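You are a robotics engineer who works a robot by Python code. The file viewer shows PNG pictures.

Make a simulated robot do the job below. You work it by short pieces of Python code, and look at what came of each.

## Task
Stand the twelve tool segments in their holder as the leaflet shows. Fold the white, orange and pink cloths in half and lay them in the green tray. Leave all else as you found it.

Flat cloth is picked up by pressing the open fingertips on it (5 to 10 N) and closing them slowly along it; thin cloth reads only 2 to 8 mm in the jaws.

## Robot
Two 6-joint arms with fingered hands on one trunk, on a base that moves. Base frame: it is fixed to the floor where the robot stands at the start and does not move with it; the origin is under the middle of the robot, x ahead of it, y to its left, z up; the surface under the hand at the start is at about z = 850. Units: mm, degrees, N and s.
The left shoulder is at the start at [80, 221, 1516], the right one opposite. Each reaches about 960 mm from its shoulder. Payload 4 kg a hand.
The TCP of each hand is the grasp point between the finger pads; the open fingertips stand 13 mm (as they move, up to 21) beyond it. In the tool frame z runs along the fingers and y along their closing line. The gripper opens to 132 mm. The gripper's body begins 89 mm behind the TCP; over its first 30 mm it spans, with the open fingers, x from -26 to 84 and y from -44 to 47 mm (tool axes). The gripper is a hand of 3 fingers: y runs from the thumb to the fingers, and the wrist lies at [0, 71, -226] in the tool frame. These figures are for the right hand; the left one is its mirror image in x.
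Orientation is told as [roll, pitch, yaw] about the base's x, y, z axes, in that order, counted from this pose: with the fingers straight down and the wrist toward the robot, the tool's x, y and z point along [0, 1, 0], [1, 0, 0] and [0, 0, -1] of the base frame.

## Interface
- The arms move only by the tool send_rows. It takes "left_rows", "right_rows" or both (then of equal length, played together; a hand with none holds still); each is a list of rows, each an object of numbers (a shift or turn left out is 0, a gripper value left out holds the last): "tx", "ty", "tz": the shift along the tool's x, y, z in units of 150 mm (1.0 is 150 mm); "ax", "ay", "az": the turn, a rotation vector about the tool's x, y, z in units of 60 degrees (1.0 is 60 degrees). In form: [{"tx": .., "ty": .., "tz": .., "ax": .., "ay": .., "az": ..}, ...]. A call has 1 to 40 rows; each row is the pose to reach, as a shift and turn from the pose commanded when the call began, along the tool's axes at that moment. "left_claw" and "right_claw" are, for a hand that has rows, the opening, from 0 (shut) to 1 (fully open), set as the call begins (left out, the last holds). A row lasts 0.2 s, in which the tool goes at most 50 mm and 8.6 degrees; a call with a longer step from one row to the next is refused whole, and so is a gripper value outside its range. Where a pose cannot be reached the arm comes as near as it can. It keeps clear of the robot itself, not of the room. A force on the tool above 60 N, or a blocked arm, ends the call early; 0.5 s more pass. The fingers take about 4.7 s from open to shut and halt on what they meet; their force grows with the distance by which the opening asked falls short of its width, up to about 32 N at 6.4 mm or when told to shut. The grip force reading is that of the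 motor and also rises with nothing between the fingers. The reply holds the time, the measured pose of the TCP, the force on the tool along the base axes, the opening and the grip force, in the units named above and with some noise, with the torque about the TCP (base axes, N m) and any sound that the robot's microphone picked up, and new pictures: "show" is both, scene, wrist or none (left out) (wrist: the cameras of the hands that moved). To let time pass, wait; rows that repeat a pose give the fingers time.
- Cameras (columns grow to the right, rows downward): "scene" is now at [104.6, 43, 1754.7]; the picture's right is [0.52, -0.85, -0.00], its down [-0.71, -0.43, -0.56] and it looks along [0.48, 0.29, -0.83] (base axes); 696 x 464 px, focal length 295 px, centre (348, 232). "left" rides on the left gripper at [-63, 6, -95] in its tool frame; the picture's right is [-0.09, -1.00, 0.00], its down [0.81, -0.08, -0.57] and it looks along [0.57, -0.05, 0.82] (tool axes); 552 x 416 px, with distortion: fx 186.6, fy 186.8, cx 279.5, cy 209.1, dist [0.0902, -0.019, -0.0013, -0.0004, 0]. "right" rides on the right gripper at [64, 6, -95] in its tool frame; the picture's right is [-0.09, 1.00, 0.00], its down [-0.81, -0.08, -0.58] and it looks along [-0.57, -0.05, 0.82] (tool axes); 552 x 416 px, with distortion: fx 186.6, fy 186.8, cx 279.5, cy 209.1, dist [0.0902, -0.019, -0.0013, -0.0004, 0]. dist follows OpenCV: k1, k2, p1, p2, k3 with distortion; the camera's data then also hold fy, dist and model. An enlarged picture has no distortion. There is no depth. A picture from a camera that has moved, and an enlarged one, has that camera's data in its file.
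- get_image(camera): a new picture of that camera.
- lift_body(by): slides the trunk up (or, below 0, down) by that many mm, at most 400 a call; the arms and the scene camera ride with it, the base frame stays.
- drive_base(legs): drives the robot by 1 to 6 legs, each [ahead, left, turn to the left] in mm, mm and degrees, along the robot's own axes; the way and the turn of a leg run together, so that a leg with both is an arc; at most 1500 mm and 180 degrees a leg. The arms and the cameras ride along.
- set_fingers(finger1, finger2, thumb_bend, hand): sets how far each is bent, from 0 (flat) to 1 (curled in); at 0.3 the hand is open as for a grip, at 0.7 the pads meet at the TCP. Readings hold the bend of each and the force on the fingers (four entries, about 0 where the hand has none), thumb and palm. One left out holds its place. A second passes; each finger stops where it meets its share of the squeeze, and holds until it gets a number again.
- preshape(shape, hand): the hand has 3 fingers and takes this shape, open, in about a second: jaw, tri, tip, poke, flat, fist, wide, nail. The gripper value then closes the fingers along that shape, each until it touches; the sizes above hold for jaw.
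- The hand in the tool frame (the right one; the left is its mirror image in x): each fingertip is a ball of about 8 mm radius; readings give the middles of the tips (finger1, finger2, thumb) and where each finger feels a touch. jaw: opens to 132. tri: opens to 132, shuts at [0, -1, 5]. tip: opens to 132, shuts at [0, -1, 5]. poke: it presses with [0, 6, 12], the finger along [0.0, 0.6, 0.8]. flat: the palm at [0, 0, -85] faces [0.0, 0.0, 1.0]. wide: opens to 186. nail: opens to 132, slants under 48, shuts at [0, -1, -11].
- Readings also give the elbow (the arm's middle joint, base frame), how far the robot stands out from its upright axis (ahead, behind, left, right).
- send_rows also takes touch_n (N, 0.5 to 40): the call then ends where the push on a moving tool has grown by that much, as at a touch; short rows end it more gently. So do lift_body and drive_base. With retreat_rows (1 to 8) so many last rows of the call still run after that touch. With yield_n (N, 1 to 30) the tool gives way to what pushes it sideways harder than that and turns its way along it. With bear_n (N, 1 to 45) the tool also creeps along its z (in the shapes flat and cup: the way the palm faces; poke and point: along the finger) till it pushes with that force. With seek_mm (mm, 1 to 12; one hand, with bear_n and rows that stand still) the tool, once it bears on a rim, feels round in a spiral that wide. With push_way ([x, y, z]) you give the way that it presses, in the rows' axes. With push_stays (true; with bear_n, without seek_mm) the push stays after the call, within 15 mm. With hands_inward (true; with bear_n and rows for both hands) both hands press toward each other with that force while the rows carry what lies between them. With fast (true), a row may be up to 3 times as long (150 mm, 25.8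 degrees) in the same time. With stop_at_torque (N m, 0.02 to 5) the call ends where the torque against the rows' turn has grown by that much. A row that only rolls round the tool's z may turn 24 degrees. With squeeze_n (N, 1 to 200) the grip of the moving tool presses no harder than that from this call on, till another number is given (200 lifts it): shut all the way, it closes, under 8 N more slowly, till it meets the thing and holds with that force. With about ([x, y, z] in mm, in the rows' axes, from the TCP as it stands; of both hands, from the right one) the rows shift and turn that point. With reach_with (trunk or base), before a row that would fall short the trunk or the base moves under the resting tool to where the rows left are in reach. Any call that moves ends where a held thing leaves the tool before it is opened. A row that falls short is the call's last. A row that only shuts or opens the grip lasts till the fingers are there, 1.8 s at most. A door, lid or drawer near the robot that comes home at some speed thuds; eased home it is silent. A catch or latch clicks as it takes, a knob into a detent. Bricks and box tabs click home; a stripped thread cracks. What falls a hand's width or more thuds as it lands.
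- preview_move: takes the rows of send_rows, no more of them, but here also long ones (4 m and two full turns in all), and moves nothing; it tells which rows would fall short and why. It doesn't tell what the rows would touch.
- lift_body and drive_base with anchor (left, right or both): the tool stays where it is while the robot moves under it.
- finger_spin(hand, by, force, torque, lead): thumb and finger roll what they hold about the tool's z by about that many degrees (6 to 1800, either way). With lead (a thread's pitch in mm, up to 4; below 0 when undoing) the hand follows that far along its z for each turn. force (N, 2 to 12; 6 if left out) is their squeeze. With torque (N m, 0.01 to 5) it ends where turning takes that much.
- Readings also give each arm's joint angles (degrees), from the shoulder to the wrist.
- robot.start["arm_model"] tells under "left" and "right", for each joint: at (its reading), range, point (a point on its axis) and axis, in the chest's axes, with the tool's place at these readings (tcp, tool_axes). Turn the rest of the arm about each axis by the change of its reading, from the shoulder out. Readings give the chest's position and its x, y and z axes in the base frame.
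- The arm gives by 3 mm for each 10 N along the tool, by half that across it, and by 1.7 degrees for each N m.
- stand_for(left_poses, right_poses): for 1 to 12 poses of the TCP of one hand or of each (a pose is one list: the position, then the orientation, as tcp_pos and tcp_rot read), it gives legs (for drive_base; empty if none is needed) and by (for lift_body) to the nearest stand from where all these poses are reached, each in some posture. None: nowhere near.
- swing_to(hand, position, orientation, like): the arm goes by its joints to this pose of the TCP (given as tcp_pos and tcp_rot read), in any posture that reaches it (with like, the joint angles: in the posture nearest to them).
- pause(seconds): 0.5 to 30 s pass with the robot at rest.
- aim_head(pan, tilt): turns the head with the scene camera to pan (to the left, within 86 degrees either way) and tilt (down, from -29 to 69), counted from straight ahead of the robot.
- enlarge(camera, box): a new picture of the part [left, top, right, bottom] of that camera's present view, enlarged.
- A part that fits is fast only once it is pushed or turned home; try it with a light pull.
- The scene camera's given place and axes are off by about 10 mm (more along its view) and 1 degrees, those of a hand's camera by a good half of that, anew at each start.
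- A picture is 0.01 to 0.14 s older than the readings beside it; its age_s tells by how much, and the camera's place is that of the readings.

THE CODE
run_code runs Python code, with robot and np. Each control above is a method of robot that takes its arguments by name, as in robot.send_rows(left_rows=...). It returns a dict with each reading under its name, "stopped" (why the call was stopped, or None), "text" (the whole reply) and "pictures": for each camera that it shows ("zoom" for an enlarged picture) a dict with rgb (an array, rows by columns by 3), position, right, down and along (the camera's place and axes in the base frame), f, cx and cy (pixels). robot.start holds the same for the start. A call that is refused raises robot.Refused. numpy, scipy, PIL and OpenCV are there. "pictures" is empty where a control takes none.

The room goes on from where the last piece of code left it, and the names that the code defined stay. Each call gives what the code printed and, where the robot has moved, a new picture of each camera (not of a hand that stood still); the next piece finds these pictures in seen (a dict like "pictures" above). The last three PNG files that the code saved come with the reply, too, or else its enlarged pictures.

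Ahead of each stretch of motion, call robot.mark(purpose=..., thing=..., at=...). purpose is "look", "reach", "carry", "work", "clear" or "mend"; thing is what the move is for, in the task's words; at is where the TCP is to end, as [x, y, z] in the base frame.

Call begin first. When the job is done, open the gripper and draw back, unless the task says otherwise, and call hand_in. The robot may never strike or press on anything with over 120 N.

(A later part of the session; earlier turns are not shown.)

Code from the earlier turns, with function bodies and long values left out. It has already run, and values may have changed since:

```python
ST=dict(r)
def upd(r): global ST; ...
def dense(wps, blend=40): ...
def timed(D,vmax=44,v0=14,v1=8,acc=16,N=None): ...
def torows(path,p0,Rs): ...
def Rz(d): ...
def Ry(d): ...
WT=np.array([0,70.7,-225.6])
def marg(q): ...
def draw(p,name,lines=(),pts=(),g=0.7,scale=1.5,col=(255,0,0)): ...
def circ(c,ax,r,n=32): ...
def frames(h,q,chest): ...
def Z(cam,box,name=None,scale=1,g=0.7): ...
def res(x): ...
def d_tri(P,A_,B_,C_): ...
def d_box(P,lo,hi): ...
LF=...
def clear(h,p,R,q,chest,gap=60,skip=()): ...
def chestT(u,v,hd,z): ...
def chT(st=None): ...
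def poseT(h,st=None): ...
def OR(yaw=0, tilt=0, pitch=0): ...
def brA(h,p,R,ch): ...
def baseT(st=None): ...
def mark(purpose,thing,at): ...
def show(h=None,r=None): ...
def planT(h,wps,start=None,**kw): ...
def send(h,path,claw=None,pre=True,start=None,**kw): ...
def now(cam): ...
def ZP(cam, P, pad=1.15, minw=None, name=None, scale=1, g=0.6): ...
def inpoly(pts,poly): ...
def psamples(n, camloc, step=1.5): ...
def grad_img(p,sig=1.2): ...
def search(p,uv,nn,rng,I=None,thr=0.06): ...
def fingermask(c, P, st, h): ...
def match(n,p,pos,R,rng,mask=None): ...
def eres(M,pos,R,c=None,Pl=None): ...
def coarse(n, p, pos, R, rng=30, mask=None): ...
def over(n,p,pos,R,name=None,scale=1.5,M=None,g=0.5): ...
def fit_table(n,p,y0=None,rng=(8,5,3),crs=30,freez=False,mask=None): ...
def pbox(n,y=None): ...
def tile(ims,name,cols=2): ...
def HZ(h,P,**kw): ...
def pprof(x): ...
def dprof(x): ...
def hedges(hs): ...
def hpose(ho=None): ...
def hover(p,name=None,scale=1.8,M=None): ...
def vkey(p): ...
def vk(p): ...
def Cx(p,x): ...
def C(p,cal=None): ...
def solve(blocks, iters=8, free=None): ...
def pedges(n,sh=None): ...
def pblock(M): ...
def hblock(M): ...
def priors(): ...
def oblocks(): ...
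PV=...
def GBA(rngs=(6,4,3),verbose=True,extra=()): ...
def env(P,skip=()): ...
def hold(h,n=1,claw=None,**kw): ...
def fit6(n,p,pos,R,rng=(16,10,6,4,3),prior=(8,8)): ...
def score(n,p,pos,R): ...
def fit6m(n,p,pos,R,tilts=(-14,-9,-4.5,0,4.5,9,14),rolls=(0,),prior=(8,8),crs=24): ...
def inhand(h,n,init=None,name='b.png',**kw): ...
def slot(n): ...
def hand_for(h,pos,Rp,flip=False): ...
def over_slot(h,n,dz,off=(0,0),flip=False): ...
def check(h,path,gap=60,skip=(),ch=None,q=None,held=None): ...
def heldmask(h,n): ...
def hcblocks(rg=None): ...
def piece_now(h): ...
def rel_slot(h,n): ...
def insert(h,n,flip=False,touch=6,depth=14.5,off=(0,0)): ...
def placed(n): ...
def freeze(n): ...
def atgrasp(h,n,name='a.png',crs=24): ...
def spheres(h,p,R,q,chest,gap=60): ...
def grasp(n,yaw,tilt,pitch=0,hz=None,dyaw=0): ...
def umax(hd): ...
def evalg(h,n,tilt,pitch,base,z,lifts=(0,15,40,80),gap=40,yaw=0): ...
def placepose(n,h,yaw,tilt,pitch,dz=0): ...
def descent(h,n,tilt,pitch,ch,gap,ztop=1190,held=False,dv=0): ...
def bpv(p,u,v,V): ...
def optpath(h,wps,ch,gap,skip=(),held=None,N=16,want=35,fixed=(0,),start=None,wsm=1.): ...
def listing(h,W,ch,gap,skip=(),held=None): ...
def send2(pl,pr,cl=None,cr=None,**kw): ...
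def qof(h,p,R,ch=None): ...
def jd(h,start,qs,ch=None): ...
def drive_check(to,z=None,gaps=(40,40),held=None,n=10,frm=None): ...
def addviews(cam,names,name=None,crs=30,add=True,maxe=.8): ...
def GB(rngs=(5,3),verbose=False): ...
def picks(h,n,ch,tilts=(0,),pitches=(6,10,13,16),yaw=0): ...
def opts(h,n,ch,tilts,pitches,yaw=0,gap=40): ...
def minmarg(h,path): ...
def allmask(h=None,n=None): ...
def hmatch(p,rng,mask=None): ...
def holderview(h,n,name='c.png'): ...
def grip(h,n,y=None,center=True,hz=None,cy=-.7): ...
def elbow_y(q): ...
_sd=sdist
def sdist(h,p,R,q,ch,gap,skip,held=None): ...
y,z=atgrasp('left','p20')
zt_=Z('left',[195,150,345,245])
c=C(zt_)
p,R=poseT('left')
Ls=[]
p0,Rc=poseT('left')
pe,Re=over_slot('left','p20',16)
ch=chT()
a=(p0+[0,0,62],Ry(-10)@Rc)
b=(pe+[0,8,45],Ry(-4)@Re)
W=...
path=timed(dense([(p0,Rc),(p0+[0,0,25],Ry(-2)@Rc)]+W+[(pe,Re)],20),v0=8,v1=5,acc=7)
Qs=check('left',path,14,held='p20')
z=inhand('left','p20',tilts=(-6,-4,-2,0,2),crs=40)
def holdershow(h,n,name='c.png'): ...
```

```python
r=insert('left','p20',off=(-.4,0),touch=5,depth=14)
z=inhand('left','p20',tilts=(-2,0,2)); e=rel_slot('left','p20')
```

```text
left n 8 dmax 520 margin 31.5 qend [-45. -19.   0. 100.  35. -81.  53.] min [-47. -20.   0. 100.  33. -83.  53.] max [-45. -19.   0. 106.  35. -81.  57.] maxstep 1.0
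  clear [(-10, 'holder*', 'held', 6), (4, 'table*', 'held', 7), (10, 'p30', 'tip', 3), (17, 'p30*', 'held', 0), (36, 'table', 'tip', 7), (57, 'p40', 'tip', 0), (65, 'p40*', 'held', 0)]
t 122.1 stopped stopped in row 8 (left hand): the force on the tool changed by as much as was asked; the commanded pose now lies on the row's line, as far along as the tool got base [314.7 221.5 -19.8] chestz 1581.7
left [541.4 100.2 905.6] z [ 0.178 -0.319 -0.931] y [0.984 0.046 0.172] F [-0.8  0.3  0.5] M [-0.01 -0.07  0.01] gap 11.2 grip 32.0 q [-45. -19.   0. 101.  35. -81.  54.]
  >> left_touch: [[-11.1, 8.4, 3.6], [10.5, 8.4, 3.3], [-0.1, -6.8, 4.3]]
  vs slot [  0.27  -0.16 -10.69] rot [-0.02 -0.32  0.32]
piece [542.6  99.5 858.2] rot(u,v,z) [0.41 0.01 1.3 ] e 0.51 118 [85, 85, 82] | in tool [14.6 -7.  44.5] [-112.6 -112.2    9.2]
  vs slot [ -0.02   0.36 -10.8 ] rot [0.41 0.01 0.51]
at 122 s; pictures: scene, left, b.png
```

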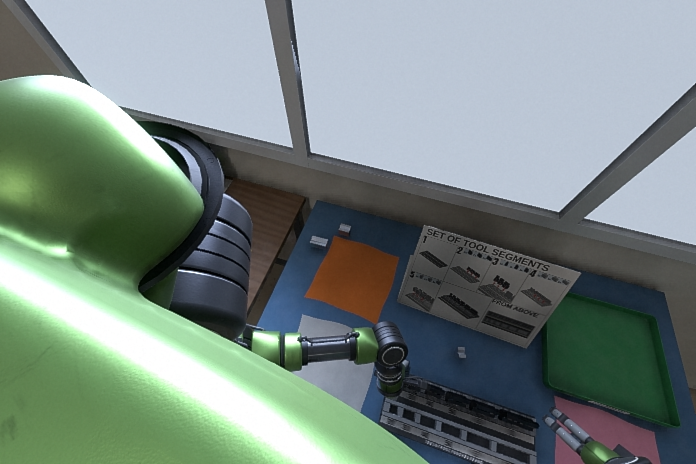

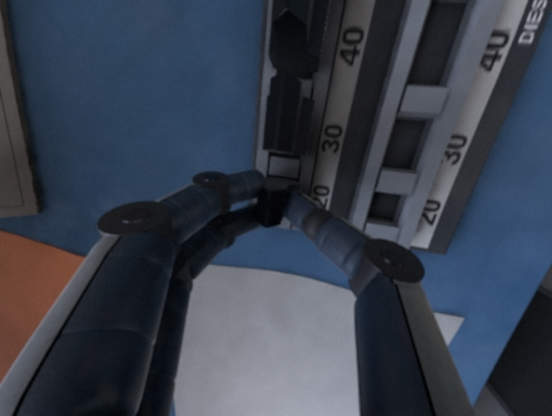

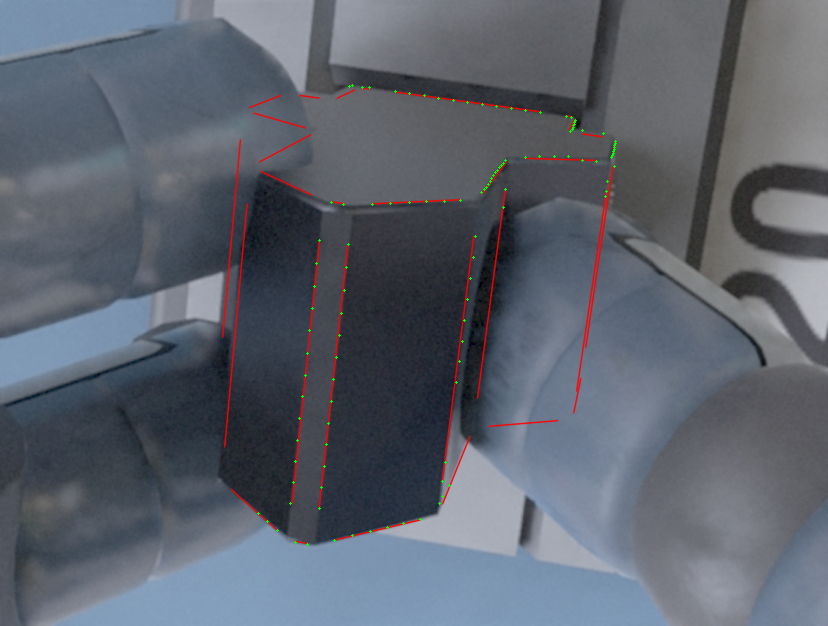

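```python
placed('p20')
res_=[]
for tilt in(-8,0,8):
 for pitch in(14,17,20):
  for hd in(-15,-20,-28):
   for vs in(60,120,180):
    u=umax(hd)-5; v=vs-(Rz(hd)@[82,221,0])[1]
    pg,Rg=grasp('d50',0,tilt,pitch); S_=chestT(u,v,hd,0)[0]+Rz(hd)@[74.4,220.8,0]; W=pg+Rg@WT; r_=np.hypot(*(W-S_)[:2])
    z=min(1585,W[2]+np.sqrt(711**2-r_**2)); ch2=chestT(u,v,hd,z)
    out,ms,dm=evalg('left','d50',tilt,pitch,(u,v,hd),z,lifts=(0,25),gap=30)
    m60=[round(marg(brA('left',*placepose('d60','left',0,-12,10,dz),ch2)[0])) for dz in(0,50)]; m50=[round(marg(brA('left',*placepose('d50','left',0,tilt,pitch-4,dz),ch2)[0])) for dz in(0,50)]
    res_.append((min(o[0] for o in out),tilt,pitch,hd,round(u),round(v),round(z),round(dm),np.round(ms).tolist(),out,m60,m50))
for pt_ in(14,17,20):
    for x in sorted([x for x in res_ if x[2]==pt_],key=lambda x:-x[0])[:7]: print(x)
```

```text
(4, 8, 14, -15, 331, -132, 1525, 711, [17.0, 10.0], [(4, 'frame', 'wrist'), (13, 'frame', 'flange')], [28, 19], [18, 11])
(4, 8, 14, -20, 319, -120, 1531, 711, [18.0, 11.0], [(4, 'frame', 'wrist'), (13, 'frame', 'flange')], [29, 20], [20, 13])
(4, 8, 14, -28, 300, -97, 1537, 711, [19.0, 11.0], [(4, 'frame', 'wrist'), (13, 'frame', 'flange')], [30, 21], [21, 15])
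(3, 0, 14, -15, 331, -132, 1524, 711, [17.0, 10.0], [(3, 'frame', 'wrist'), (12, 'frame', 'flange')], [28, 19], [25, 16])
(3, 0, 14, -15, 331, -72, 1522, 711, [17.0, 10.0], [(3, 'frame', 'wrist'), (12, 'frame', 'flange')], [31, 23], [23, 16])
(3, 0, 14, -20, 319, -120, 1530, 711, [18.0, 11.0], [(3, 'frame', 'wrist'), (12, 'frame', 'flange')], [29, 20], [26, 17])
(3, 0, 14, -20, 319, -60, 1528, 711, [17.0, 10.0], [(3, 'frame', 'wrist'), (12, 'frame', 'flange')], [33, 24], [24, 17])
(14, 0, 17, -15, 331, -132, 1542, 711, [22.0, 15.0], [(14, 'frame', 'wrist'), (19, 'stand', 'finger')], [31, 22], [27, 19])
(14, 0, 17, -15, 331, -72, 1540, 711, [22.0, 14.0], [(14, 'frame', 'wrist'), (19, 'stand', 'finger')], [34, 26], [27, 20])
(14, 0, 17, -20, 319, -120, 1548, 711, [23.0, 15.0], [(14, 'frame', 'wrist'), (19, 'stand', 'finger')], [31, 23], [27, 20])
(14, 0, 17, -20, 319, -60, 1546, 711, [22.0, 15.0], [(14, 'frame', 'wrist'), (19, 'stand', 'finger')], [35, 27], [29, 22])
(14, 0, 17, -28, 300, -97, 1554, 711, [23.0, 16.0], [(14, 'frame', 'wrist'), (19, 'stand', 'finger')], [31, 24], [27, 21])
(14, 0, 17, -28, 300, -37, 1552, 711, [23.0, 15.0], [(14, 'frame', 'wrist'), (19, 'stand', 'finger')], [37, 28], [30, 23])
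(13, 8, 17, -15, 331, -132, 1542, 711, [22.0, 15.0], [(13, 'stand', 'finger'), (19, 'stand', 'finger')], [31, 22], [23, 16])
(11, -8, 20, -20, 319, -120, 1556, 711, [26.0, 18.0], [(11, 'leaf', 'fore'), (19, 'stand', 'finger')], [32, 24], [23, 20])
(11, -8, 20, -20, 319, -60, 1558, 711, [26.0, 19.0], [(11, 'leaf', 'fore'), (19, 'stand', 'finger')], [37, 29], [32, 24])
(11, -8, 20, -28, 300, -97, 1561, 711, [26.0, 19.0], [(11, 'leaf', 'fore'), (19, 'stand', 'finger')], [32, 25], [23, 20])
(11, -8, 20, -28, 300, -37, 1564, 711, [27.0, 19.0], [(11, 'leaf', 'fore'), (19, 'stand', 'finger')], [38, 30], [32, 25])
(11, -8, 20, -28, 300, 23, 1558, 711, [27.0, 19.0], [(11, 'leaf', 'fore'), (19, 'stand', 'finger')], [36, 29], [38, 29])
(11, 0, 20, -15, 331, -132, 1559, 711, [27.0, 19.0], [(11, 'leaf', 'fore'), (17, 'stand', 'finger')], [32, 25], [27, 22])
(11, 0, 20, -20, 319, -120, 1564, 711, [27.0, 20.0], [(11, 'leaf', 'fore'), (17, 'stand', 'finger')], [32, 26], [28, 23])
at 122 s; pictures: none, as the robot has not moved
```

```python
zw=Z('scene',[300,305,420,385]); c=C(zw); p,R=poseT('left'); q=np.array(ST['left_joint angles']); W=p+R@WT; R2_,R5,R6=frames('left',q,chT()); j6=R5[:,1]; ax=R2_[:,2]
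Ls=[circ(W+j6*s_,j6,30) for s_ in(-42,42)]+[(circ(W+ax*d,ax,r_),(0,255,255)) for d,r_ in((45,39),(70,38),(100,29),(130,29),(160,30),(195,38))]
draw(c,'a.png',Ls,scale=1.7,g=.6)
zf=Z('scene',[280,135,400,215]); c=C(zf)
draw(c,'b.png',[np.array([[1084,-100,z_],[1084,700,z_]]) for z_ in(1048,1101)]+[(np.array([[1114,-100,1101],[1114,700,1101]]),(0,255,255))],scale=1.7,g=.8)
```

```text
at 122 s; pictures: a.png, b.png
```

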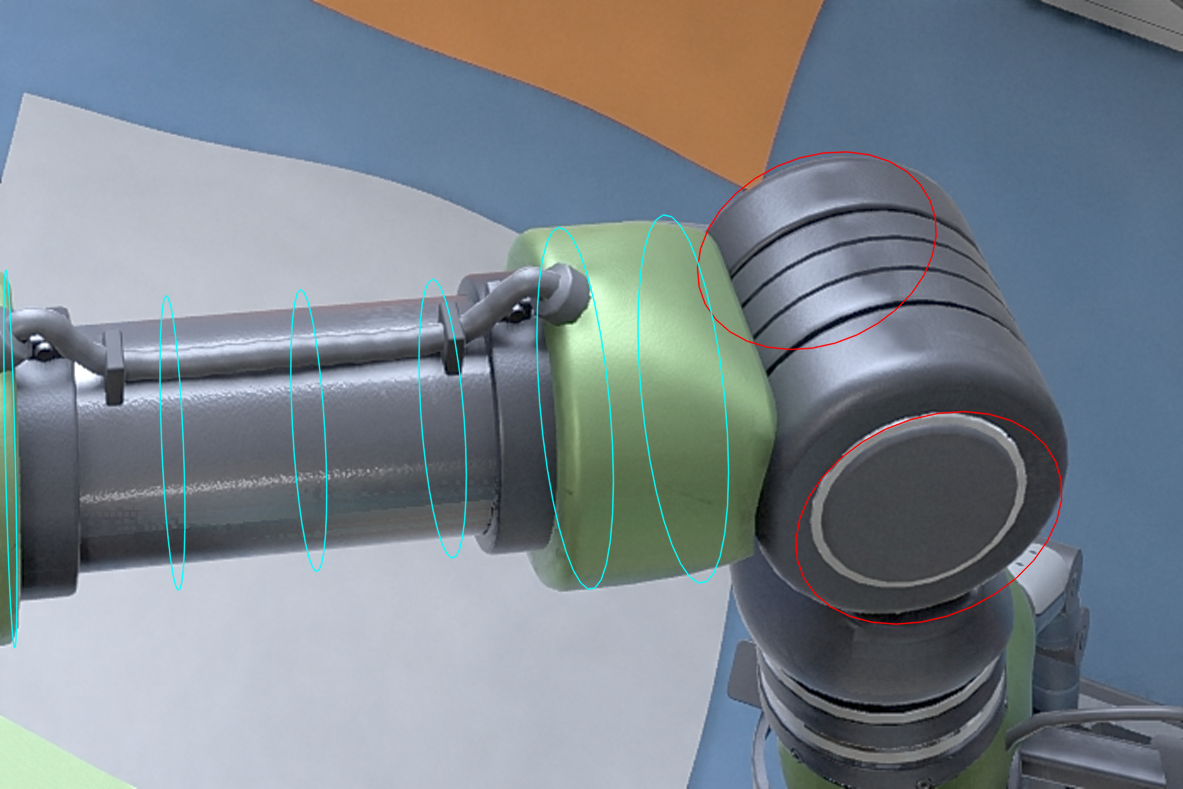

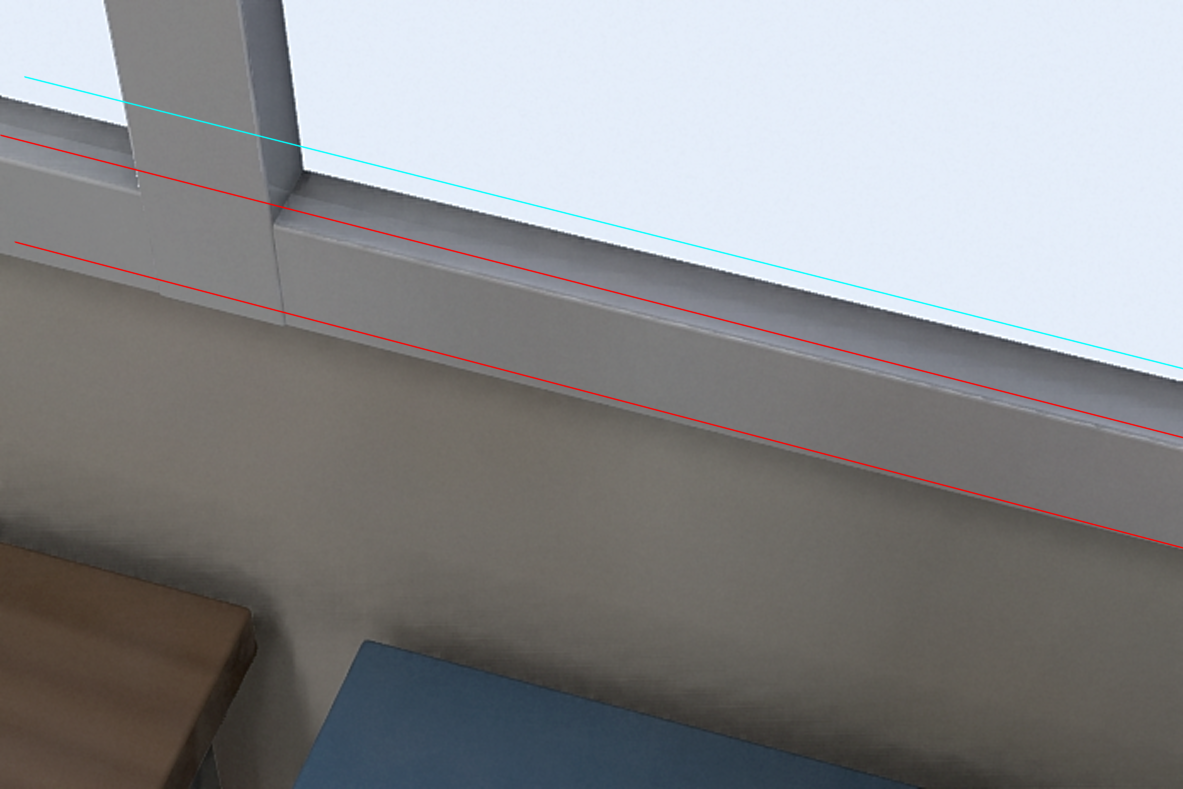

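```python
_env=env
def env(P,skip=()):
    D=_env(P,skip); Q=P.copy(); Q[:,0]+=-1+.011*(P[:,1]+226)
    D['wall']=1116-Q[:,0]
    D['frame']=np.minimum.reduce([d_box(Q,[1084,-1150,1048],[1200,2000,1100]),d_box(Q,[1084,-278,1048],[1200,-224,2500]),d_box(Q,[1084,575,1048],[1200,650,2500])])
    A_=lambda *a:np.array(a,float)
    D['stand']=np.minimum.reduce([d_tri(P,A_(765,-172,850),A_(945,-179,850),A_(882,-177,1060))-2,d_tri(P,A_(775,83,850),A_(955,76,850),A_(894,78,1060))-2,d_box(P,[770,-264,850],[965,160,854])])
    for k in skip: D.pop(k,None)
    return D
_sp2=spheres
def spheres(h,p,R,q,chest,gap=60):
    nm,P,r_=_sp2(h,p,R,q,chest,gap); r_=r_.copy()
    for i,k in enumerate(nm):
        if k=='wrist': r_[i]=35
    return nm,P,r_
def reach(h,n,pg,Rg,vias,claw,up=45,pre=42,dp=7,want=46,gap=None,upR=2,opt=True,minc=16,go=True):
    p0,Rc=poseT(h); ch=chT(); gap=gap or claw*132; s_=1 if Rg[0,1]>0 else 0
    a=(p0+[0,0,up],Ry(-upR*(Rc[0,1]>0))@Rc); b=(pg+[-3*s_,0,pre],Ry(-dp*s_)@Rg)
    W=optpath(h,[a]+vias+[b],ch,gap,skip=('table',),N=14,want=want) if opt else [a]+vias+[b]
    path=[(p0,Rc)]+timed(dense([(p0,Rc)]+W+[(pg+[0,0,15],Ry(-1*s_)@Rg),(pg,Rg)],25),v0=10,v1=5,acc=7); Qs=check(h,path,gap,skip=('table',))
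    cl=[clear(h,p,R,qof(h,p,R),ch,gap,('table',))[0] for p,R in path]; print([c_[0] for c_ in cl],'elbow',round(min(elbow_y(q) for q in Qs)))
    assert minmarg(h,path)>3 and min(c_[0] for c_ in cl[4:-4])>minc
    if go:
        mark('reach',{'p':'punch ','d':'die '}[n[0]]+n[1:3],pg); send(h,path,claw=claw)
    return path
pg,Rg=grasp('d60',0,-6,14,hz=31)
path=reach('left','d60',pg,Rg,[(np.array([660,250,975.]),OR(0,-15,25)),(np.array([800,420,965.]),OR(0,-8,28))],0.39,dp=9,pre=38)
y,z=atgrasp('left','d60')
```

```text
left n 20 dmax 644 margin 8.0 qend [  35.   13.    0.   66.   -1. -105.  -15.] min [ -46.  -30.    0.   66.   -1. -107.  -16.] max [ 36.  13.   0. 121.  35. -81.  57.] maxstep 10.0
  clear [(9, 'd60', 'tip', 17), (12, 'p20', 'tip', 0), (17, 'holder', 'tip', 0), (23, 'p30', 'tip', 0), (46, 'd40', 'tip', 19), (62, 'p40', 'tip', 0), (118, 'p50', 'tip', 0)]
[12, 18, 18, 20, 36, 67, 104, 137, 160, 164, 172, 133, 95, 62, 44, 31, 13, 9, 9, 9] elbow 184
t 127.7 stopped None base [314.7 221.5 -19.8] chestz 1581.8
left [891.1 487.5 883.5] z [ 0.243 -0.096 -0.965] y [0.97  0.042 0.24 ] F [-1.   1.3  0.3] M [-0.24 -0.16 -0.02] gap 51.0 grip 0.1 q [  34.   14.    0.   65.   -1. -105.  -15.]
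seen [889.2 488.4   2.8 850.6] was [889.6 488.6   2.9] e 0.36 grip point in tool [ 1.2 -2.2  1.3] tips [[-12.4, 33.9, 6.3], [11.5, 32.6, 4.9], [0.1, -34.7, 3.8]]
at 128 s; pictures: scene, left, a.png
```

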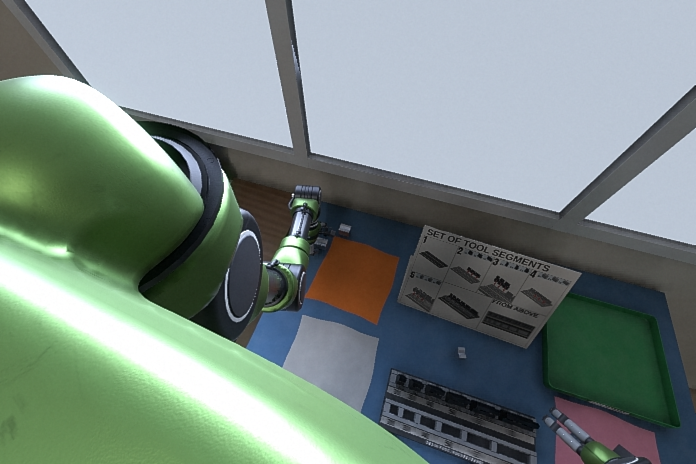

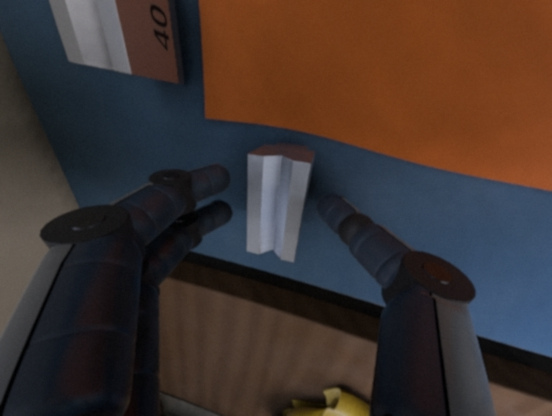

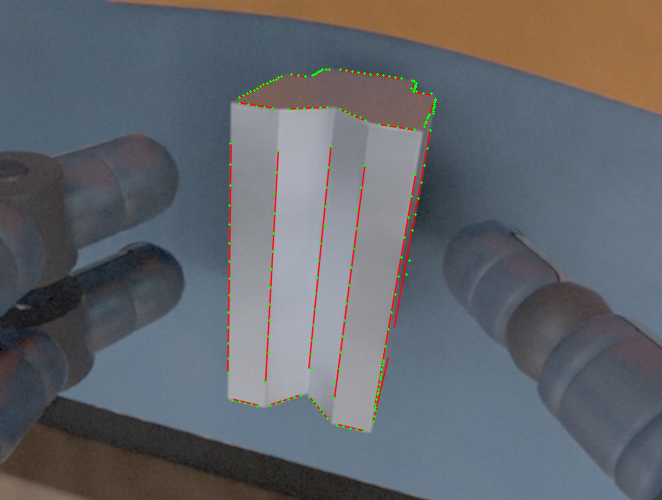

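```python
PV.append(('d60',z)); freeze('d60')
z=grip('left','d60',y,hz=30)
A2=(319,-60,-20); sh=np.array([A2[0]-baseT()[0],A2[1]-baseT()[1],0])
p0,Rc=poseT('left'); pe,Re=over_slot('left','d60',16); ch=chT()
# carry pose: after the drive it is above and left of the slot
pc=(pe+[0,20,75]-sh,Ry(-5)@Re)
a=(p0+[0,0,40],Ry(-10)@Rc)
W=optpath('left',[a,(np.array([760,380,990.]),OR(0,-8,30)),(np.array([600,230,1000.]),OR(0,-8,25)),pc],ch,30,skip=('table',),held='d60',N=14,want=42)
path=timed(dense([(p0,Rc),(p0+[0,0,15],Ry(-2)@Rc)]+W,20),v0=8,v1=8,acc=8); Qs=check('left',path,30,held='d60'); print(minmarg('left',path))
print([(p.round().astype(int).tolist(),int(_sd('left',p,R,qof('left',p,R),ch,30,(),'d60').min())) for p,R in path]); print([round(elbow_y(q)) for q in Qs])
print(robot.preview_move(left_rows=torows(path+[(pe-sh+[0,0,0],Re),(pe-sh-[0,0,27],Re)],*poseT('left')))['text'][:300])
```

```text
offset [ 1.3 -1.7 -2.1]
t 128.8 stopped None base [314.8 221.6 -19.8] chestz 1581.8
left [888.6 488.8 885.2] z [ 0.243 -0.095 -0.965] y [0.97  0.044 0.24 ] F [-1.   0.7  0.4] M [-0.09 -0.13 -0.03] gap 26.9 grip 6.0 q [  34.   13.    0.   66.   -1. -105.  -15.]
  >> left_touch: [[-11.9, 16.1, 4.0], [11.3, 14.5, 3.9], [0.0, -16.8, 5.7]]
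t 130.1 stopped None base [314.7 221.5 -19.8] chestz 1581.7
left [889.5 488.7 884.7] z [ 0.24  -0.095 -0.966] y [0.971 0.044 0.237] F [-0.9  0.7 -1.2] M [-0.11 -0.1  -0.02] gap 27.2 grip 32.0 q [  34.   13.    0.   65.   -1. -105.  -15.]
  >> left_touch: [[-11.5, 16.1, 4.4], [11.8, 15.1, 4.2], [-0.9, -16.1, 4.3]]
  tips [[-12.8, 20.8, 5.0], [12.1, 19.8, 4.7], [1.0, -21.0, 3.0]] ff [15.2, 13.1, 0.2, 0.0, 28.5, 0.0]
piece [890.2 488.7 851.2] rot(u,v,z) [ 0.35 -0.21  2.57] e 0.18 177 [149, 149, 149, 149, 149, 149, 149] | in tool [ 3.4 -7.3 32.5] [-117.9 -116.6   -7.3]
left n 18 dmax 632 margin 8.7 qend [-73. -27.   0. 123.  21. -89.  91.] min [ -73.  -36.    0.   70.   -0. -106.  -16.] max [ 35.  11.   0. 125.  21. -89.  91.] maxstep 14.0
  clear [(11, 'table*', 'held', 0), (26, 'table', 'tip', 0), (53, 'd40', 'tip', 0), (55, 'd40*', 'held', 1), (69, 'p20*', 'held', 15), (87, 'holder*', 'held', 15), (92, 'p20', 'tip', 15)]
8.714540323066004
[([890, 489, 896], 15), ([890, 489, 909], 28), ([884, 485, 923], 41), ([859, 465, 927], 45), ([827, 442, 930], 48), ([794, 417, 934], 52), ([761, 392, 939], 57), ([728, 367, 944], 62), ([696, 342, 950], 67), ([663, 317, 955], 73), ([630, 293, 961], 79), ([597, 268, 968], 86), ([564, 243, 974], 92), ([533, 220, 980], 88), ([507, 200, 985], 75), ([487, 185, 989], 72), ([473, 175, 992], 76), ([464, 168, 994], 81)]
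[284, 275, 259, 237, 215, 198, 188, 187, 197, 221, 259, 303, 342, 363, 367, 363, 357, 352]
every row is in reach
left fingertips at the last pose, as now bent (base frame): [[268.0, 424.0, 892.0], [253.0, 442.0, 890.0], [231.0, 406.0, 883.0]]
at 130 s; pictures: scene, left, a.png
```

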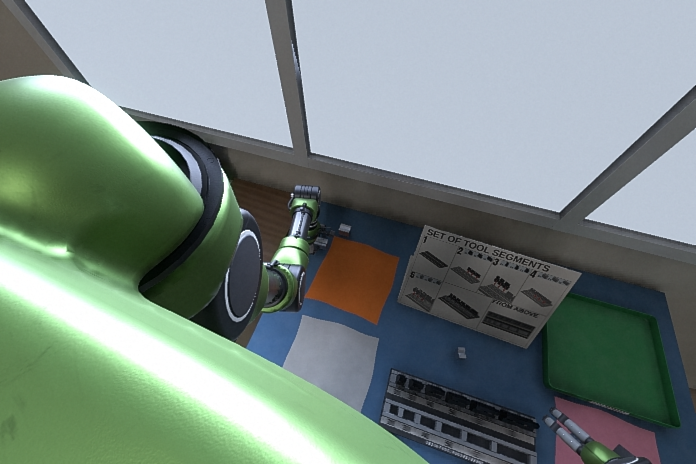

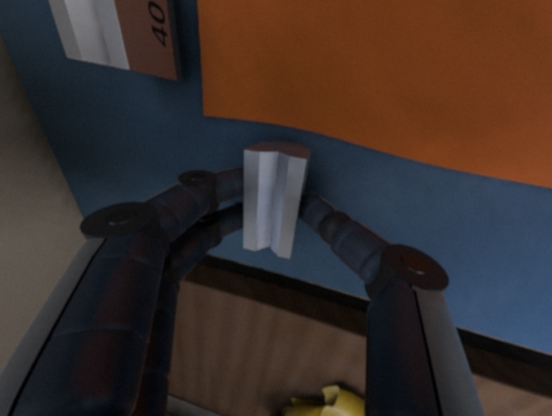

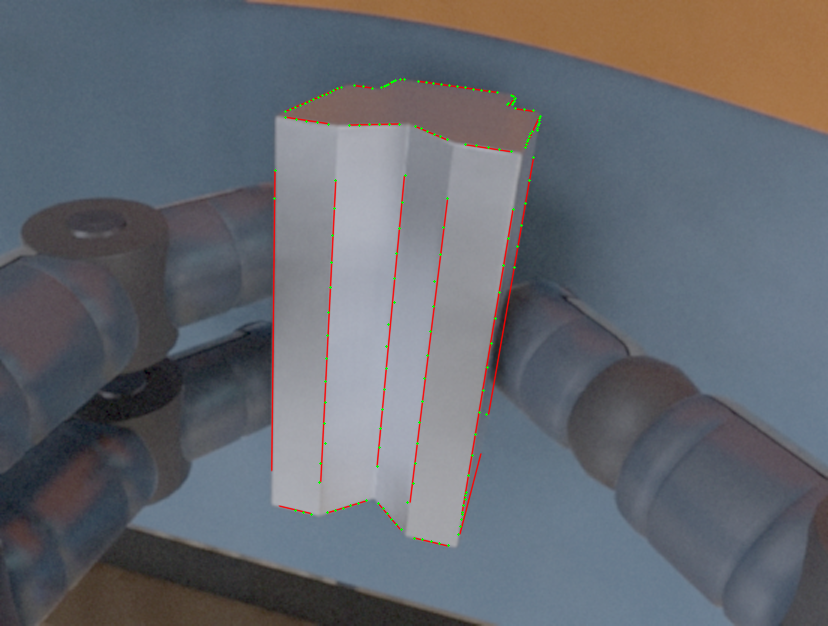

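```python
mark('carry','die 60',over_slot('left','d60',-11)[0])
r=send('left',path)
l,m=drive_check(A2,gaps=(30,50),held=('left','d60'),n=20); assert m>=25
r=upd(robot.drive_base(legs=[l]))
pg,Rg=grasp('d50',0,0,19,hz=31); S_=chT()[0]+chT()[1]@[74.4,220.8,0]; W_=pg+Rg@WT; zs_=W_[2]+np.sqrt(711**2-np.hypot(*(W_-S_)[:2])**2); print('trunk',zs_)
r=upd(robot.lift_body(by=float(round(zs_-S_[2])))); show()
z=inhand('left','d60',tilts=(-6,-3,0,3),name=None)
pe,Re=over_slot('left','d60',14)
path=planT('left',[(pe+[0,0,22],Re,15),(pe,Re)],v0=10,v1=5,acc=7); check('left',path,30,held='d60')
r=send('left',path)
z=inhand('left','d60',tilts=(-3,0,3)); rel_slot('left','d60'); zh7=holdershow('left','d60')
```

```text
t 135.2 stopped None base [314.7 221.5 -19.8] chestz 1581.8
left [462.8 167.  993.4] z [ 0.32  -0.108 -0.941] y [0.947 0.012 0.321] F [-0.   0.4 -4.7] M [-0.08  0.05 -0.03] gap 27.2 grip 31.7 q [-73. -27.   0. 123.  21. -90.  91.]
  >> left_touch: [[-11.5, 15.4, 4.2], [11.5, 15.1, 3.3], [0.1, -16.2, 3.6]]
drive [ 100. -263.   -0.] [(72, 'held', 'p50', np.float64(1.0)), (72, 'held', 'p60', np.float64(0.8)), (72, 'held', 'p40', np.float64(0.8)), (72, 'held', 'p30', np.float64(0.6)), (72, 'held', 'p20', np.float64(0.4))]
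trunk 1557.96883960194
t 139.0 stopped None base [323.3 -59.8 -20.1] chestz 1558.0
left [ 468.4 -113.9  969.6] z [ 0.32  -0.108 -0.941] y [0.947 0.01  0.321] F [-0.7  0.3 -5.4] M [-0.09 -0.1  -0.02] gap 27.2 grip 32.4 q [-72. -27.   0. 123.  21. -90.  91.]
right [ 544.2 -518.7 1033. ] z [ 0.485  0.143 -0.863] y [0.338 0.879 0.335] F [-0.5  0.2  0.7] M [ 0.   -0.04 -0.03] gap 50.0 grip 0.0 q [  35.  -22.    0.  128.   -8.  -78. -112.]
  >> left_touch: [[-12.5, 15.2, 4.3], [10.9, 14.8, 3.3], [-0.1, -16.6, 4.2]]
piece [ 471.9 -113.8  936.6] rot(u,v,z) [ 0.46 -5.66  0.7 ] e 0.29 179 [142, 142, 142, 142] | in tool [ 3.6 -7.2 32.2] [-118.1 -116.5   -6.4]
left n 5 dmax 465 margin 25.9 qend [-67. -24.   0. 112.  27. -84.  82.] min [-71. -26.   0. 112.  23. -89.  82.] max [-67. -24.   0. 121.  27. -84.  89.] maxstep 3.0
  clear [(13, 'holder*', 'held', 4), (28, 'holder', 'tip', 4), (32, 'table*', 'held', 4), (37, 'p60', 'finger', 4), (47, 'table', 'tip', 4), (48, 'p50', 'finger', 4), (49, 'p60*', 'held', 4)]
t 140.5 stopped None base [323.3 -59.8 -20.1] chestz 1558.0
left [ 467.7 -134.1  916.1] z [ 0.225 -0.117 -0.967] y [0.974 0.012 0.225] F [ 0.   0.9 -4.4] M [-0.18  0.03 -0.01] gap 27.2 grip 32.5 q [-67. -24.   0. 112.  28. -84.  82.]
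  >> left_touch: [[-12.9, 14.5, 3.6], [11.6, 14.5, 3.3], [-0.4, -16.2, 3.8]]
piece [ 467.8 -134.6  882.8] rot(u,v,z) [-0.01  0.15  0.78] e 0.33 184 [152, 152, 152] | in tool [ 3.4 -7.4 32.3] [-118.1 -116.3   -6.4]
  vs slot [-0.79 -0.66 13.79] rot [-0.    0.15 -0.01]
at 140 s; pictures: scene, right, left, b.png, c.png
```

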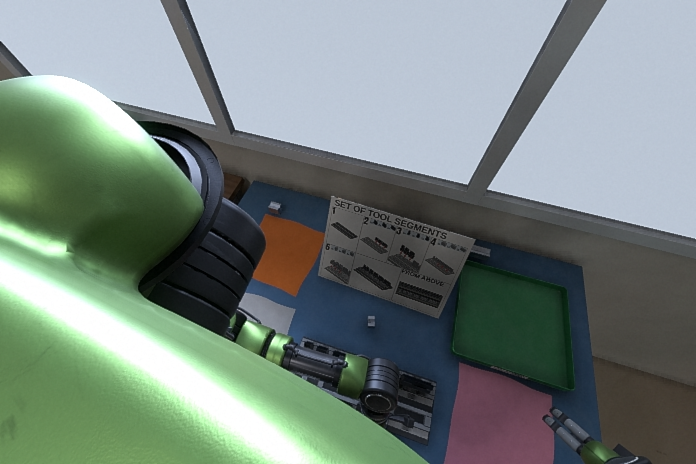

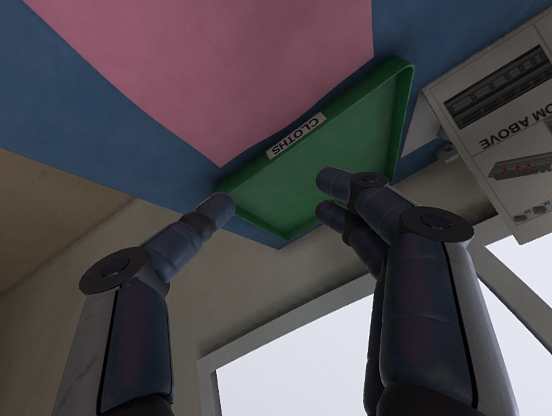

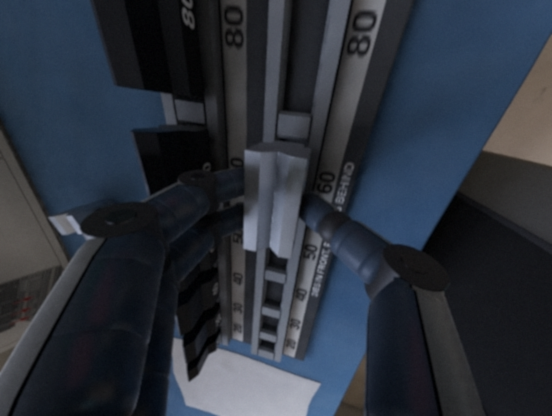

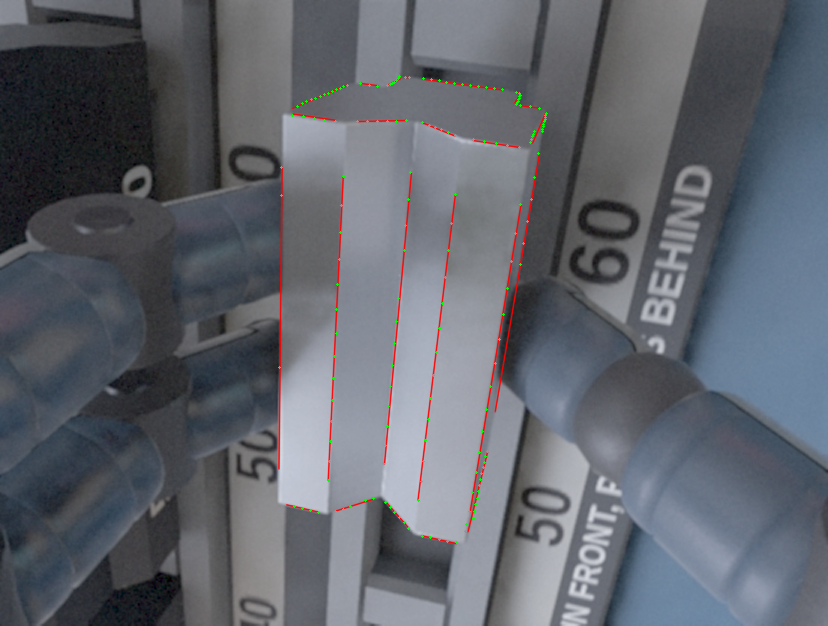

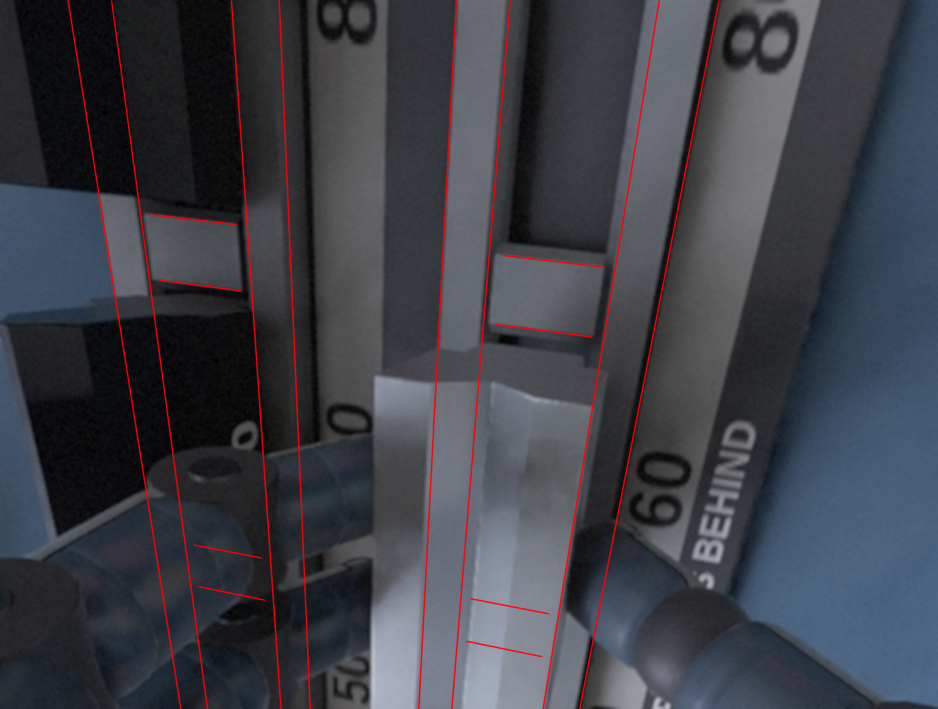

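```python
def insert(h,n,flip=False,touch=6,depth=14,off=(0,0)):
    z0=piece_now(h)[0][2]-slot(n)[0][2]
    a=over_slot(h,n,min(z0-2,max(8,z0*.5)),off,flip); b=over_slot(h,n,-depth,off,flip)
    path=planT(h,[a+(3,),b],vmax=5,v0=5,v1=4)
    check(h,path,14 if n[0]=='p' else 30,held=n,skip=('holder',))
    r=send(h,path,touch_n=touch); return rel_slot(h,n)
e=insert('left','d60',touch=7)
zz=HZ('left',pbox('d60',np.r_[slot('d60')[0][:2],0]),pad=1.6); over('d60',zz,*piece_now('left'),'b.png')
assert e[2]<-9.5
placed('d60'); ch=chT()
pg,Rg=grasp('d50',0,0,19,hz=31); pa=(pg+[0,0,30],Rg); p0,Rc=poseT('left'); a=(p0+[-5,0,55],Rc)
w=[a,(np.array([600,100,985.]),OR(-5,-5,27)),(np.array([790,300,1000.]),OR(-15,0,33)),(np.array([960,290,965.]),OR(-20,0,27)),(np.array([1030,190,930.]),OR(-12,0,21)),pa]
W=optpath('left',w,ch,48,skip=('table',),N=24,want=40); listing('left',W+[(pg,Rg)],ch,48,('table',))
```

```text
left n 6 dmax 490 margin 31.3 qend [-67. -23.   0. 107.  28. -80.  80.] min [-67. -24.   0. 107.  27. -84.  80.] max [-67. -23.   0. 111.  28. -80.  82.] maxstep 1.0
  clear [(-10, 'holder*', 'held', 4), (4, 'table*', 'held', 5), (19, 'table', 'tip', 5), (28, 'p60', 'finger', 5), (38, 'p50', 'finger', 5), (46, 'p80', 'tip', 4), (48, 'p60*', 'held', 1)]
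t 142.5 stopped stopped in row 6 (left hand): the force on the tool changed by as much as was asked; the commanded pose now lies on the row's line, as far along as the tool got base [323.3 -59.8 -20.1] chestz 1557.9
left [ 468.6 -132.8  892.4] z [ 0.223 -0.117 -0.968] y [0.975 0.012 0.223] F [-1.   0.1 -4.9] M [-0.1  -0.11 -0.01] gap 27.2 grip 31.6 q [-66. -23.   0. 108.  28. -81.  80.]
  >> left_touch: [[-11.9, 15.3, 3.5], [11.0, 14.8, 3.9], [0.8, -16.5, 4.3]]
  vs slot [ 0.09  0.65 -9.91] rot [-0.    0.25 -0.01]
[ 464. -133.  947.] [ -7. -13.   1.] d 438 m 27 [(32, 'd60', 'tip'), (43, 'p60', 'tip')] 
[492. -98. 959.] [ -4. -16.  -1.] d 415 m 22 [(36, 'p50', 'tip'), (37, 'd60', 'tip')] 
[520. -65. 968.] [ -2. -19.  -2.] d 396 m 18 [(46, 'p50', 'tip'), (52, 'p60', 'tip')] 
[549. -32. 976.] [  0. -22.  -4.] d 381 m 14 [(35, 'p50', 'tip'), (36, 'p40', 'tip')] 
[577.   0. 981.] [  3. -25.  -6.] d 373 m 12 [(34, 'p40', 'tip'), (49, 'p30', 'tip')] 
[606.  32. 983.] [  6. -27.  -8.] d 369 m 10 [(45, 'p30', 'tip'), (46, 'p40', 'tip')] 
[635.  63. 983.] [  8. -28. -10.] d 371 m 10 [(61, 'p30', 'finger'), (64, 'p20', 'finger')] 
[664.  93. 982.] [ 10. -29. -12.] d 378 m 10 [(74, 'p20', 'finger'), (78, 'p30', 'finger')] 
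[693. 122. 980.] [ 12. -29. -13.] d 389 m 11 [(91, 'p20', 'finger'), (104, 'leaf', 'tip')] 
[723. 150. 978.] [ 13. -29. -15.] d 404 m 11 [(78, 'leaf', 'tip'), (92, 'stand', 'tip')] 
[751. 178. 975.] [ 13. -28. -16.] d 421 m 11 [(53, 'leaf', 'tip'), (90, 'stand', 'tip')] 
[780. 203. 971.] [ 12. -28. -17.] d 442 m 11 [(34, 'leaf', 'tip'), (100, 'stand', 'tip')] 
[808. 225. 967.] [ 10. -28. -17.] d 467 m 11 [(35, 'leaf', 'tip'), (111, 'stand', 'tip')] 
[837. 243. 962.] [  8. -28. -18.] d 494 m 11 [(47, 'leaf', 'finger'), (114, 'stand', 'cam')] 
[866. 257. 956.] [  6. -28. -18.] d 523 m 11 [(56, 'leaf', 'cam'), (112, 'stand', 'cam')] 
[894. 266. 951.] [  3. -27. -18.] d 553 m 11 [(43, 'leaf', 'cam'), (114, 'stand', 'cam')] 
[921. 270. 947.] [  1. -26. -18.] d 582 m 11 [(37, 'leaf', 'cam'), (116, 'stand', 'cam')] 
[946. 268. 943.] [ -2. -25. -17.] d 609 m 11 [(35, 'leaf', 'cam'), (99, 'frame', 'finger')] 
[969. 259. 940.] [ -3. -24. -16.] d 631 m 11 [(34, 'leaf', 'cam'), (78, 'frame', 'finger')] 
[989. 243. 938.] [ -4. -22. -15.] d 650 m 11 [(36, 'leaf', 'cam'), (61, 'frame', 'finger')] 
[1004.  221.  937.] [ -5. -20. -14.] d 663 m 10 [(42, 'leaf', 'cam'), (50, 'frame', 'finger')] 
[1017.  192.  937.] [ -4. -18. -12.] d 673 m 10 [(39, 'leaf', 'fore'), (41, 'frame', 'finger')] 
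[1025.  158.  934.] [ -3. -17. -10.] d 680 m 10 [(32, 'leaf', 'fore'), (35, 'frame', 'finger')] 
[1032.  119.  928.] [ -2. -17.  -7.] d 684 m 12 [(31, 'd50', 'tip'), (31, 'leaf', 'fore')] 
[1039.   75.  916.] [  0. -19.  -4.] d 693 m 17 [(9, 'd50', 'tip'), (26, 'leaf', 'fore')] 
[1039.   75.  886.] [  0. -19.  -4.] d 711 m 25 [(7, 'd50', 'tip'), (14, 'leaf', 'fore')]
at 142 s; pictures: scene, left, b.png
```

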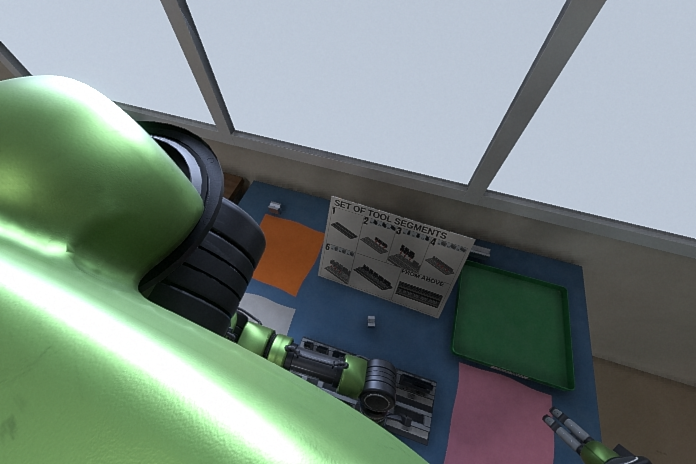

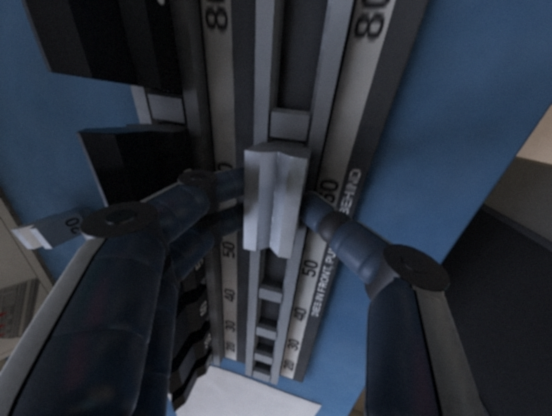

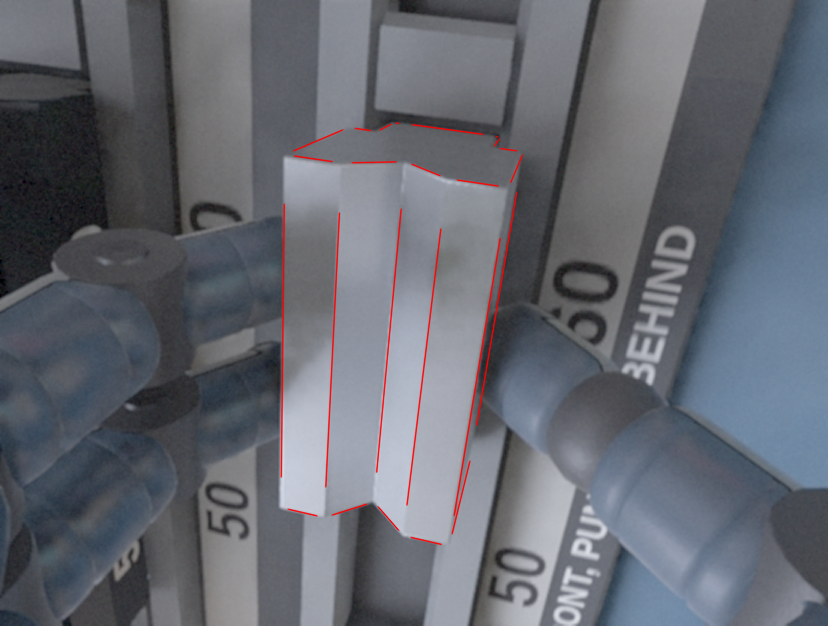

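```python
path=[(p0,Rc)]+timed(dense([(p0,Rc)]+W,25),vmax=36,v0=10,v1=6,acc=4); Qs=check('left',path,48,skip=('table',)); print(len(path),min(elbow_y(q) for q in Qs))
mark('reach','die 50',pg)
r=send('left',path,claw=0.36)
y,z=atgrasp('left','d50')
p,R=poseT('left'); print(clear('left',p,R,np.array(ST['left_joint angles']),chT(),48)[:6])
zw=Z('scene',[300,130,420,230]); c=C(zw); q=np.array(ST['left_joint angles']); W_=p+R@WT; R2_,R5,R6=frames('left',q,chT()); j6=R5[:,1]
draw(c,'b.png',[circ(W_+j6*s_,j6,35) for s_ in(-30,30)]+[np.array([[1085-.011*(v+226),v,z_] for v in(-100,300)]) for z_ in(1048,1100)]+[np.array([LF['TL'],LF['TR']])],scale=1.5,g=.7);
```

```text
left n 33 dmax 693 margin 10.0 qend [ 16.  33.   0.  44.   0. -98.   0.] min [ -67.  -39.    0.   44.  -14. -105.  -40.] max [ 41.  33.   0. 131.  28. -81.  84.] maxstep 12.0
  clear [(2, 'holder', 'tip', 0), (7, 'd60', 'tip', 0), (9, 'd50', 'tip', 32), (23, 'p60', 'tip', 0), (26, 'leaf', 'fore', 31), (26, 'stand', 'finger', 32), (28, 'frame', 'flange', 32)]
33 168.90492907480137
left hand would fall short: row 16, 17, 18, 19, 20, 21, 22, 23, 24, 25, 26, 27, 28, 29, 30, 31 (row 16: the arm would meet the robot's body; short by 15.0 mm and 0.0 degrees; another posture of the arm reaches the last pose; with reach_with the robot looks for a place from which the rows are in reach)
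left fingertips at the last pose, as now bent (base frame): [[745.0, 754.0, 920.0], [730.0, 773.0, 921.0], [706.0, 739.0, 909.0]]
Traceback (most recent call last):
  File "code84", line 4, in <module>
    r=send('left',path,claw=0.36)
  File "code28", line 36, in send
    if 'every row is in reach' not in pv['text']: print(pv['text'][:600]); raise RuntimeError('preview')
                                                                           ^^^^^^^^^^^^^^^^^^^^^^^^^^^^^
RuntimeError: preview
at 142 s; pictures: scene
```

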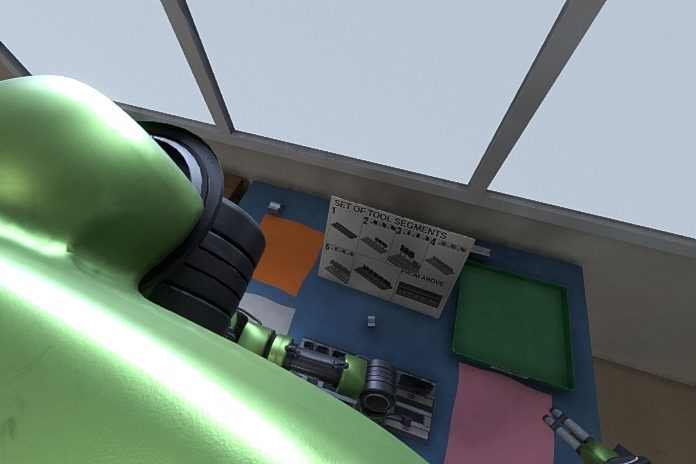

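```python
def elbow_x(q): return 74+np.cos(np.radians(q[0]))*376.9*np.sin(np.radians(q[1]+5.79))
print([(i+1,round(elbow_x(q)),round(elbow_y(q))) for i,q in enumerate(Qs) if 11<i<21])
def elbow_m(q): return elbow_y(q)-np.interp(elbow_x(q),[-100,-40,0,40],[192,180,160,140])
def sdist(h,p,R,q,ch,gap,skip,held=None): return np.r_[elbow_m(q)*3+20,_sd(h,p,R,q,ch,gap,skip,held)]
W=optpath('left',W,ch,48,skip=('table',),N=24,want=40)
path=[(p0,Rc)]+timed(dense([(p0,Rc)]+W,25),vmax=36,v0=10,v1=6,acc=4); Qs=check('left',path,48,skip=('table',)); print(len(path),min(elbow_m(q) for q in Qs))
cl=[clear('left',p,R,qof('left',p,R),ch,48,('table',))[0] for p,R in path]; print([c_[0] for c_ in cl]); assert min(c_[0] for c_ in cl[4:-4])>22
r=send('left',path,claw=0.36)
y,z=atgrasp('left','d50')
p,R=poseT('left'); print(clear('left',p,R,np.array(ST['left_joint angles']),chT(),48)[:6])
zw=Z('scene',[300,130,420,230]); c=C(zw); q=np.array(ST['left_joint angles']); W_=p+R@WT; R2_,R5,R6=frames('left',q,chT()); j6=R5[:,1]
draw(c,'b.png',[circ(W_+j6*s_,j6,35) for s_ in(-30,30)]+[np.array([[1085-.011*(v+226),v,z_] for v in(-100,300)]) for z_ in(1048,1100)]+[np.array([LF['TL'],LF['TR']])],scale=1.5,g=.7);
```

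```text
[(13, -124, 243), (14, -112, 208), (15, -89, 184), (16, -61, 171), (17, -30, 169), (18, 1, 176), (19, 33, 191), (20, 65, 213), (21, 96, 240)]
left n 33 dmax 693 margin 10.0 qend [ 16.  33.   0.  44.   0. -98.   0.] min [ -67.  -38.    0.   44.  -19. -105.  -39.] max [ 40.  33.   0. 130.  28. -81.  84.] maxstep 11.0
  clear [(2, 'holder', 'tip', 0), (7, 'd60', 'tip', 0), (9, 'd50', 'tip', 32), (23, 'p60', 'tip', 0), (26, 'leaf', 'fore', 31), (26, 'stand', 'finger', 32), (28, 'frame', 'flange', 32)]
33 3.272175030037772
[2, 8, 11, 24, 32, 37, 44, 39, 33, 35, 45, 58, 68, 79, 93, 71, 48, 32, 36, 43, 50, 38, 33, 32, 36, 43, 33, 30, 30, 22, 16, 12, 9]
t 151.3 stopped None base [323.3 -59.8 -20.1] chestz 1558.0
left [1038.    75.7  918.5] z [ 0.326 -0.023 -0.945] y [ 0.943 -0.068  0.327] F [-0.3  0.8 -0.3] M [-0.12 -0.01 -0.04] gap 47.3 grip 0.1 q [  16.   32.    0.   47.    0. -100.    0.]
seen [1040.3   74.7   -4.   850.6] was [1040.6   74.4   -4.1] e 0.32 grip point in tool [-0.9 -9.8 35.6] tips [[-12.6, 32.6, 5.8], [12.4, 31.5, 5.0], [-0.4, -32.7, 4.3]]
[(12, 'd50', 'tip'), (25, 'leaf', 'fore'), (25, 'stand', 'finger'), (29, 'wall', 'finger'), (31, 'frame', 'flange'), (44, 'table', 'tip')]
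at 151 s; pictures: scene, left, a.png, b.png
```

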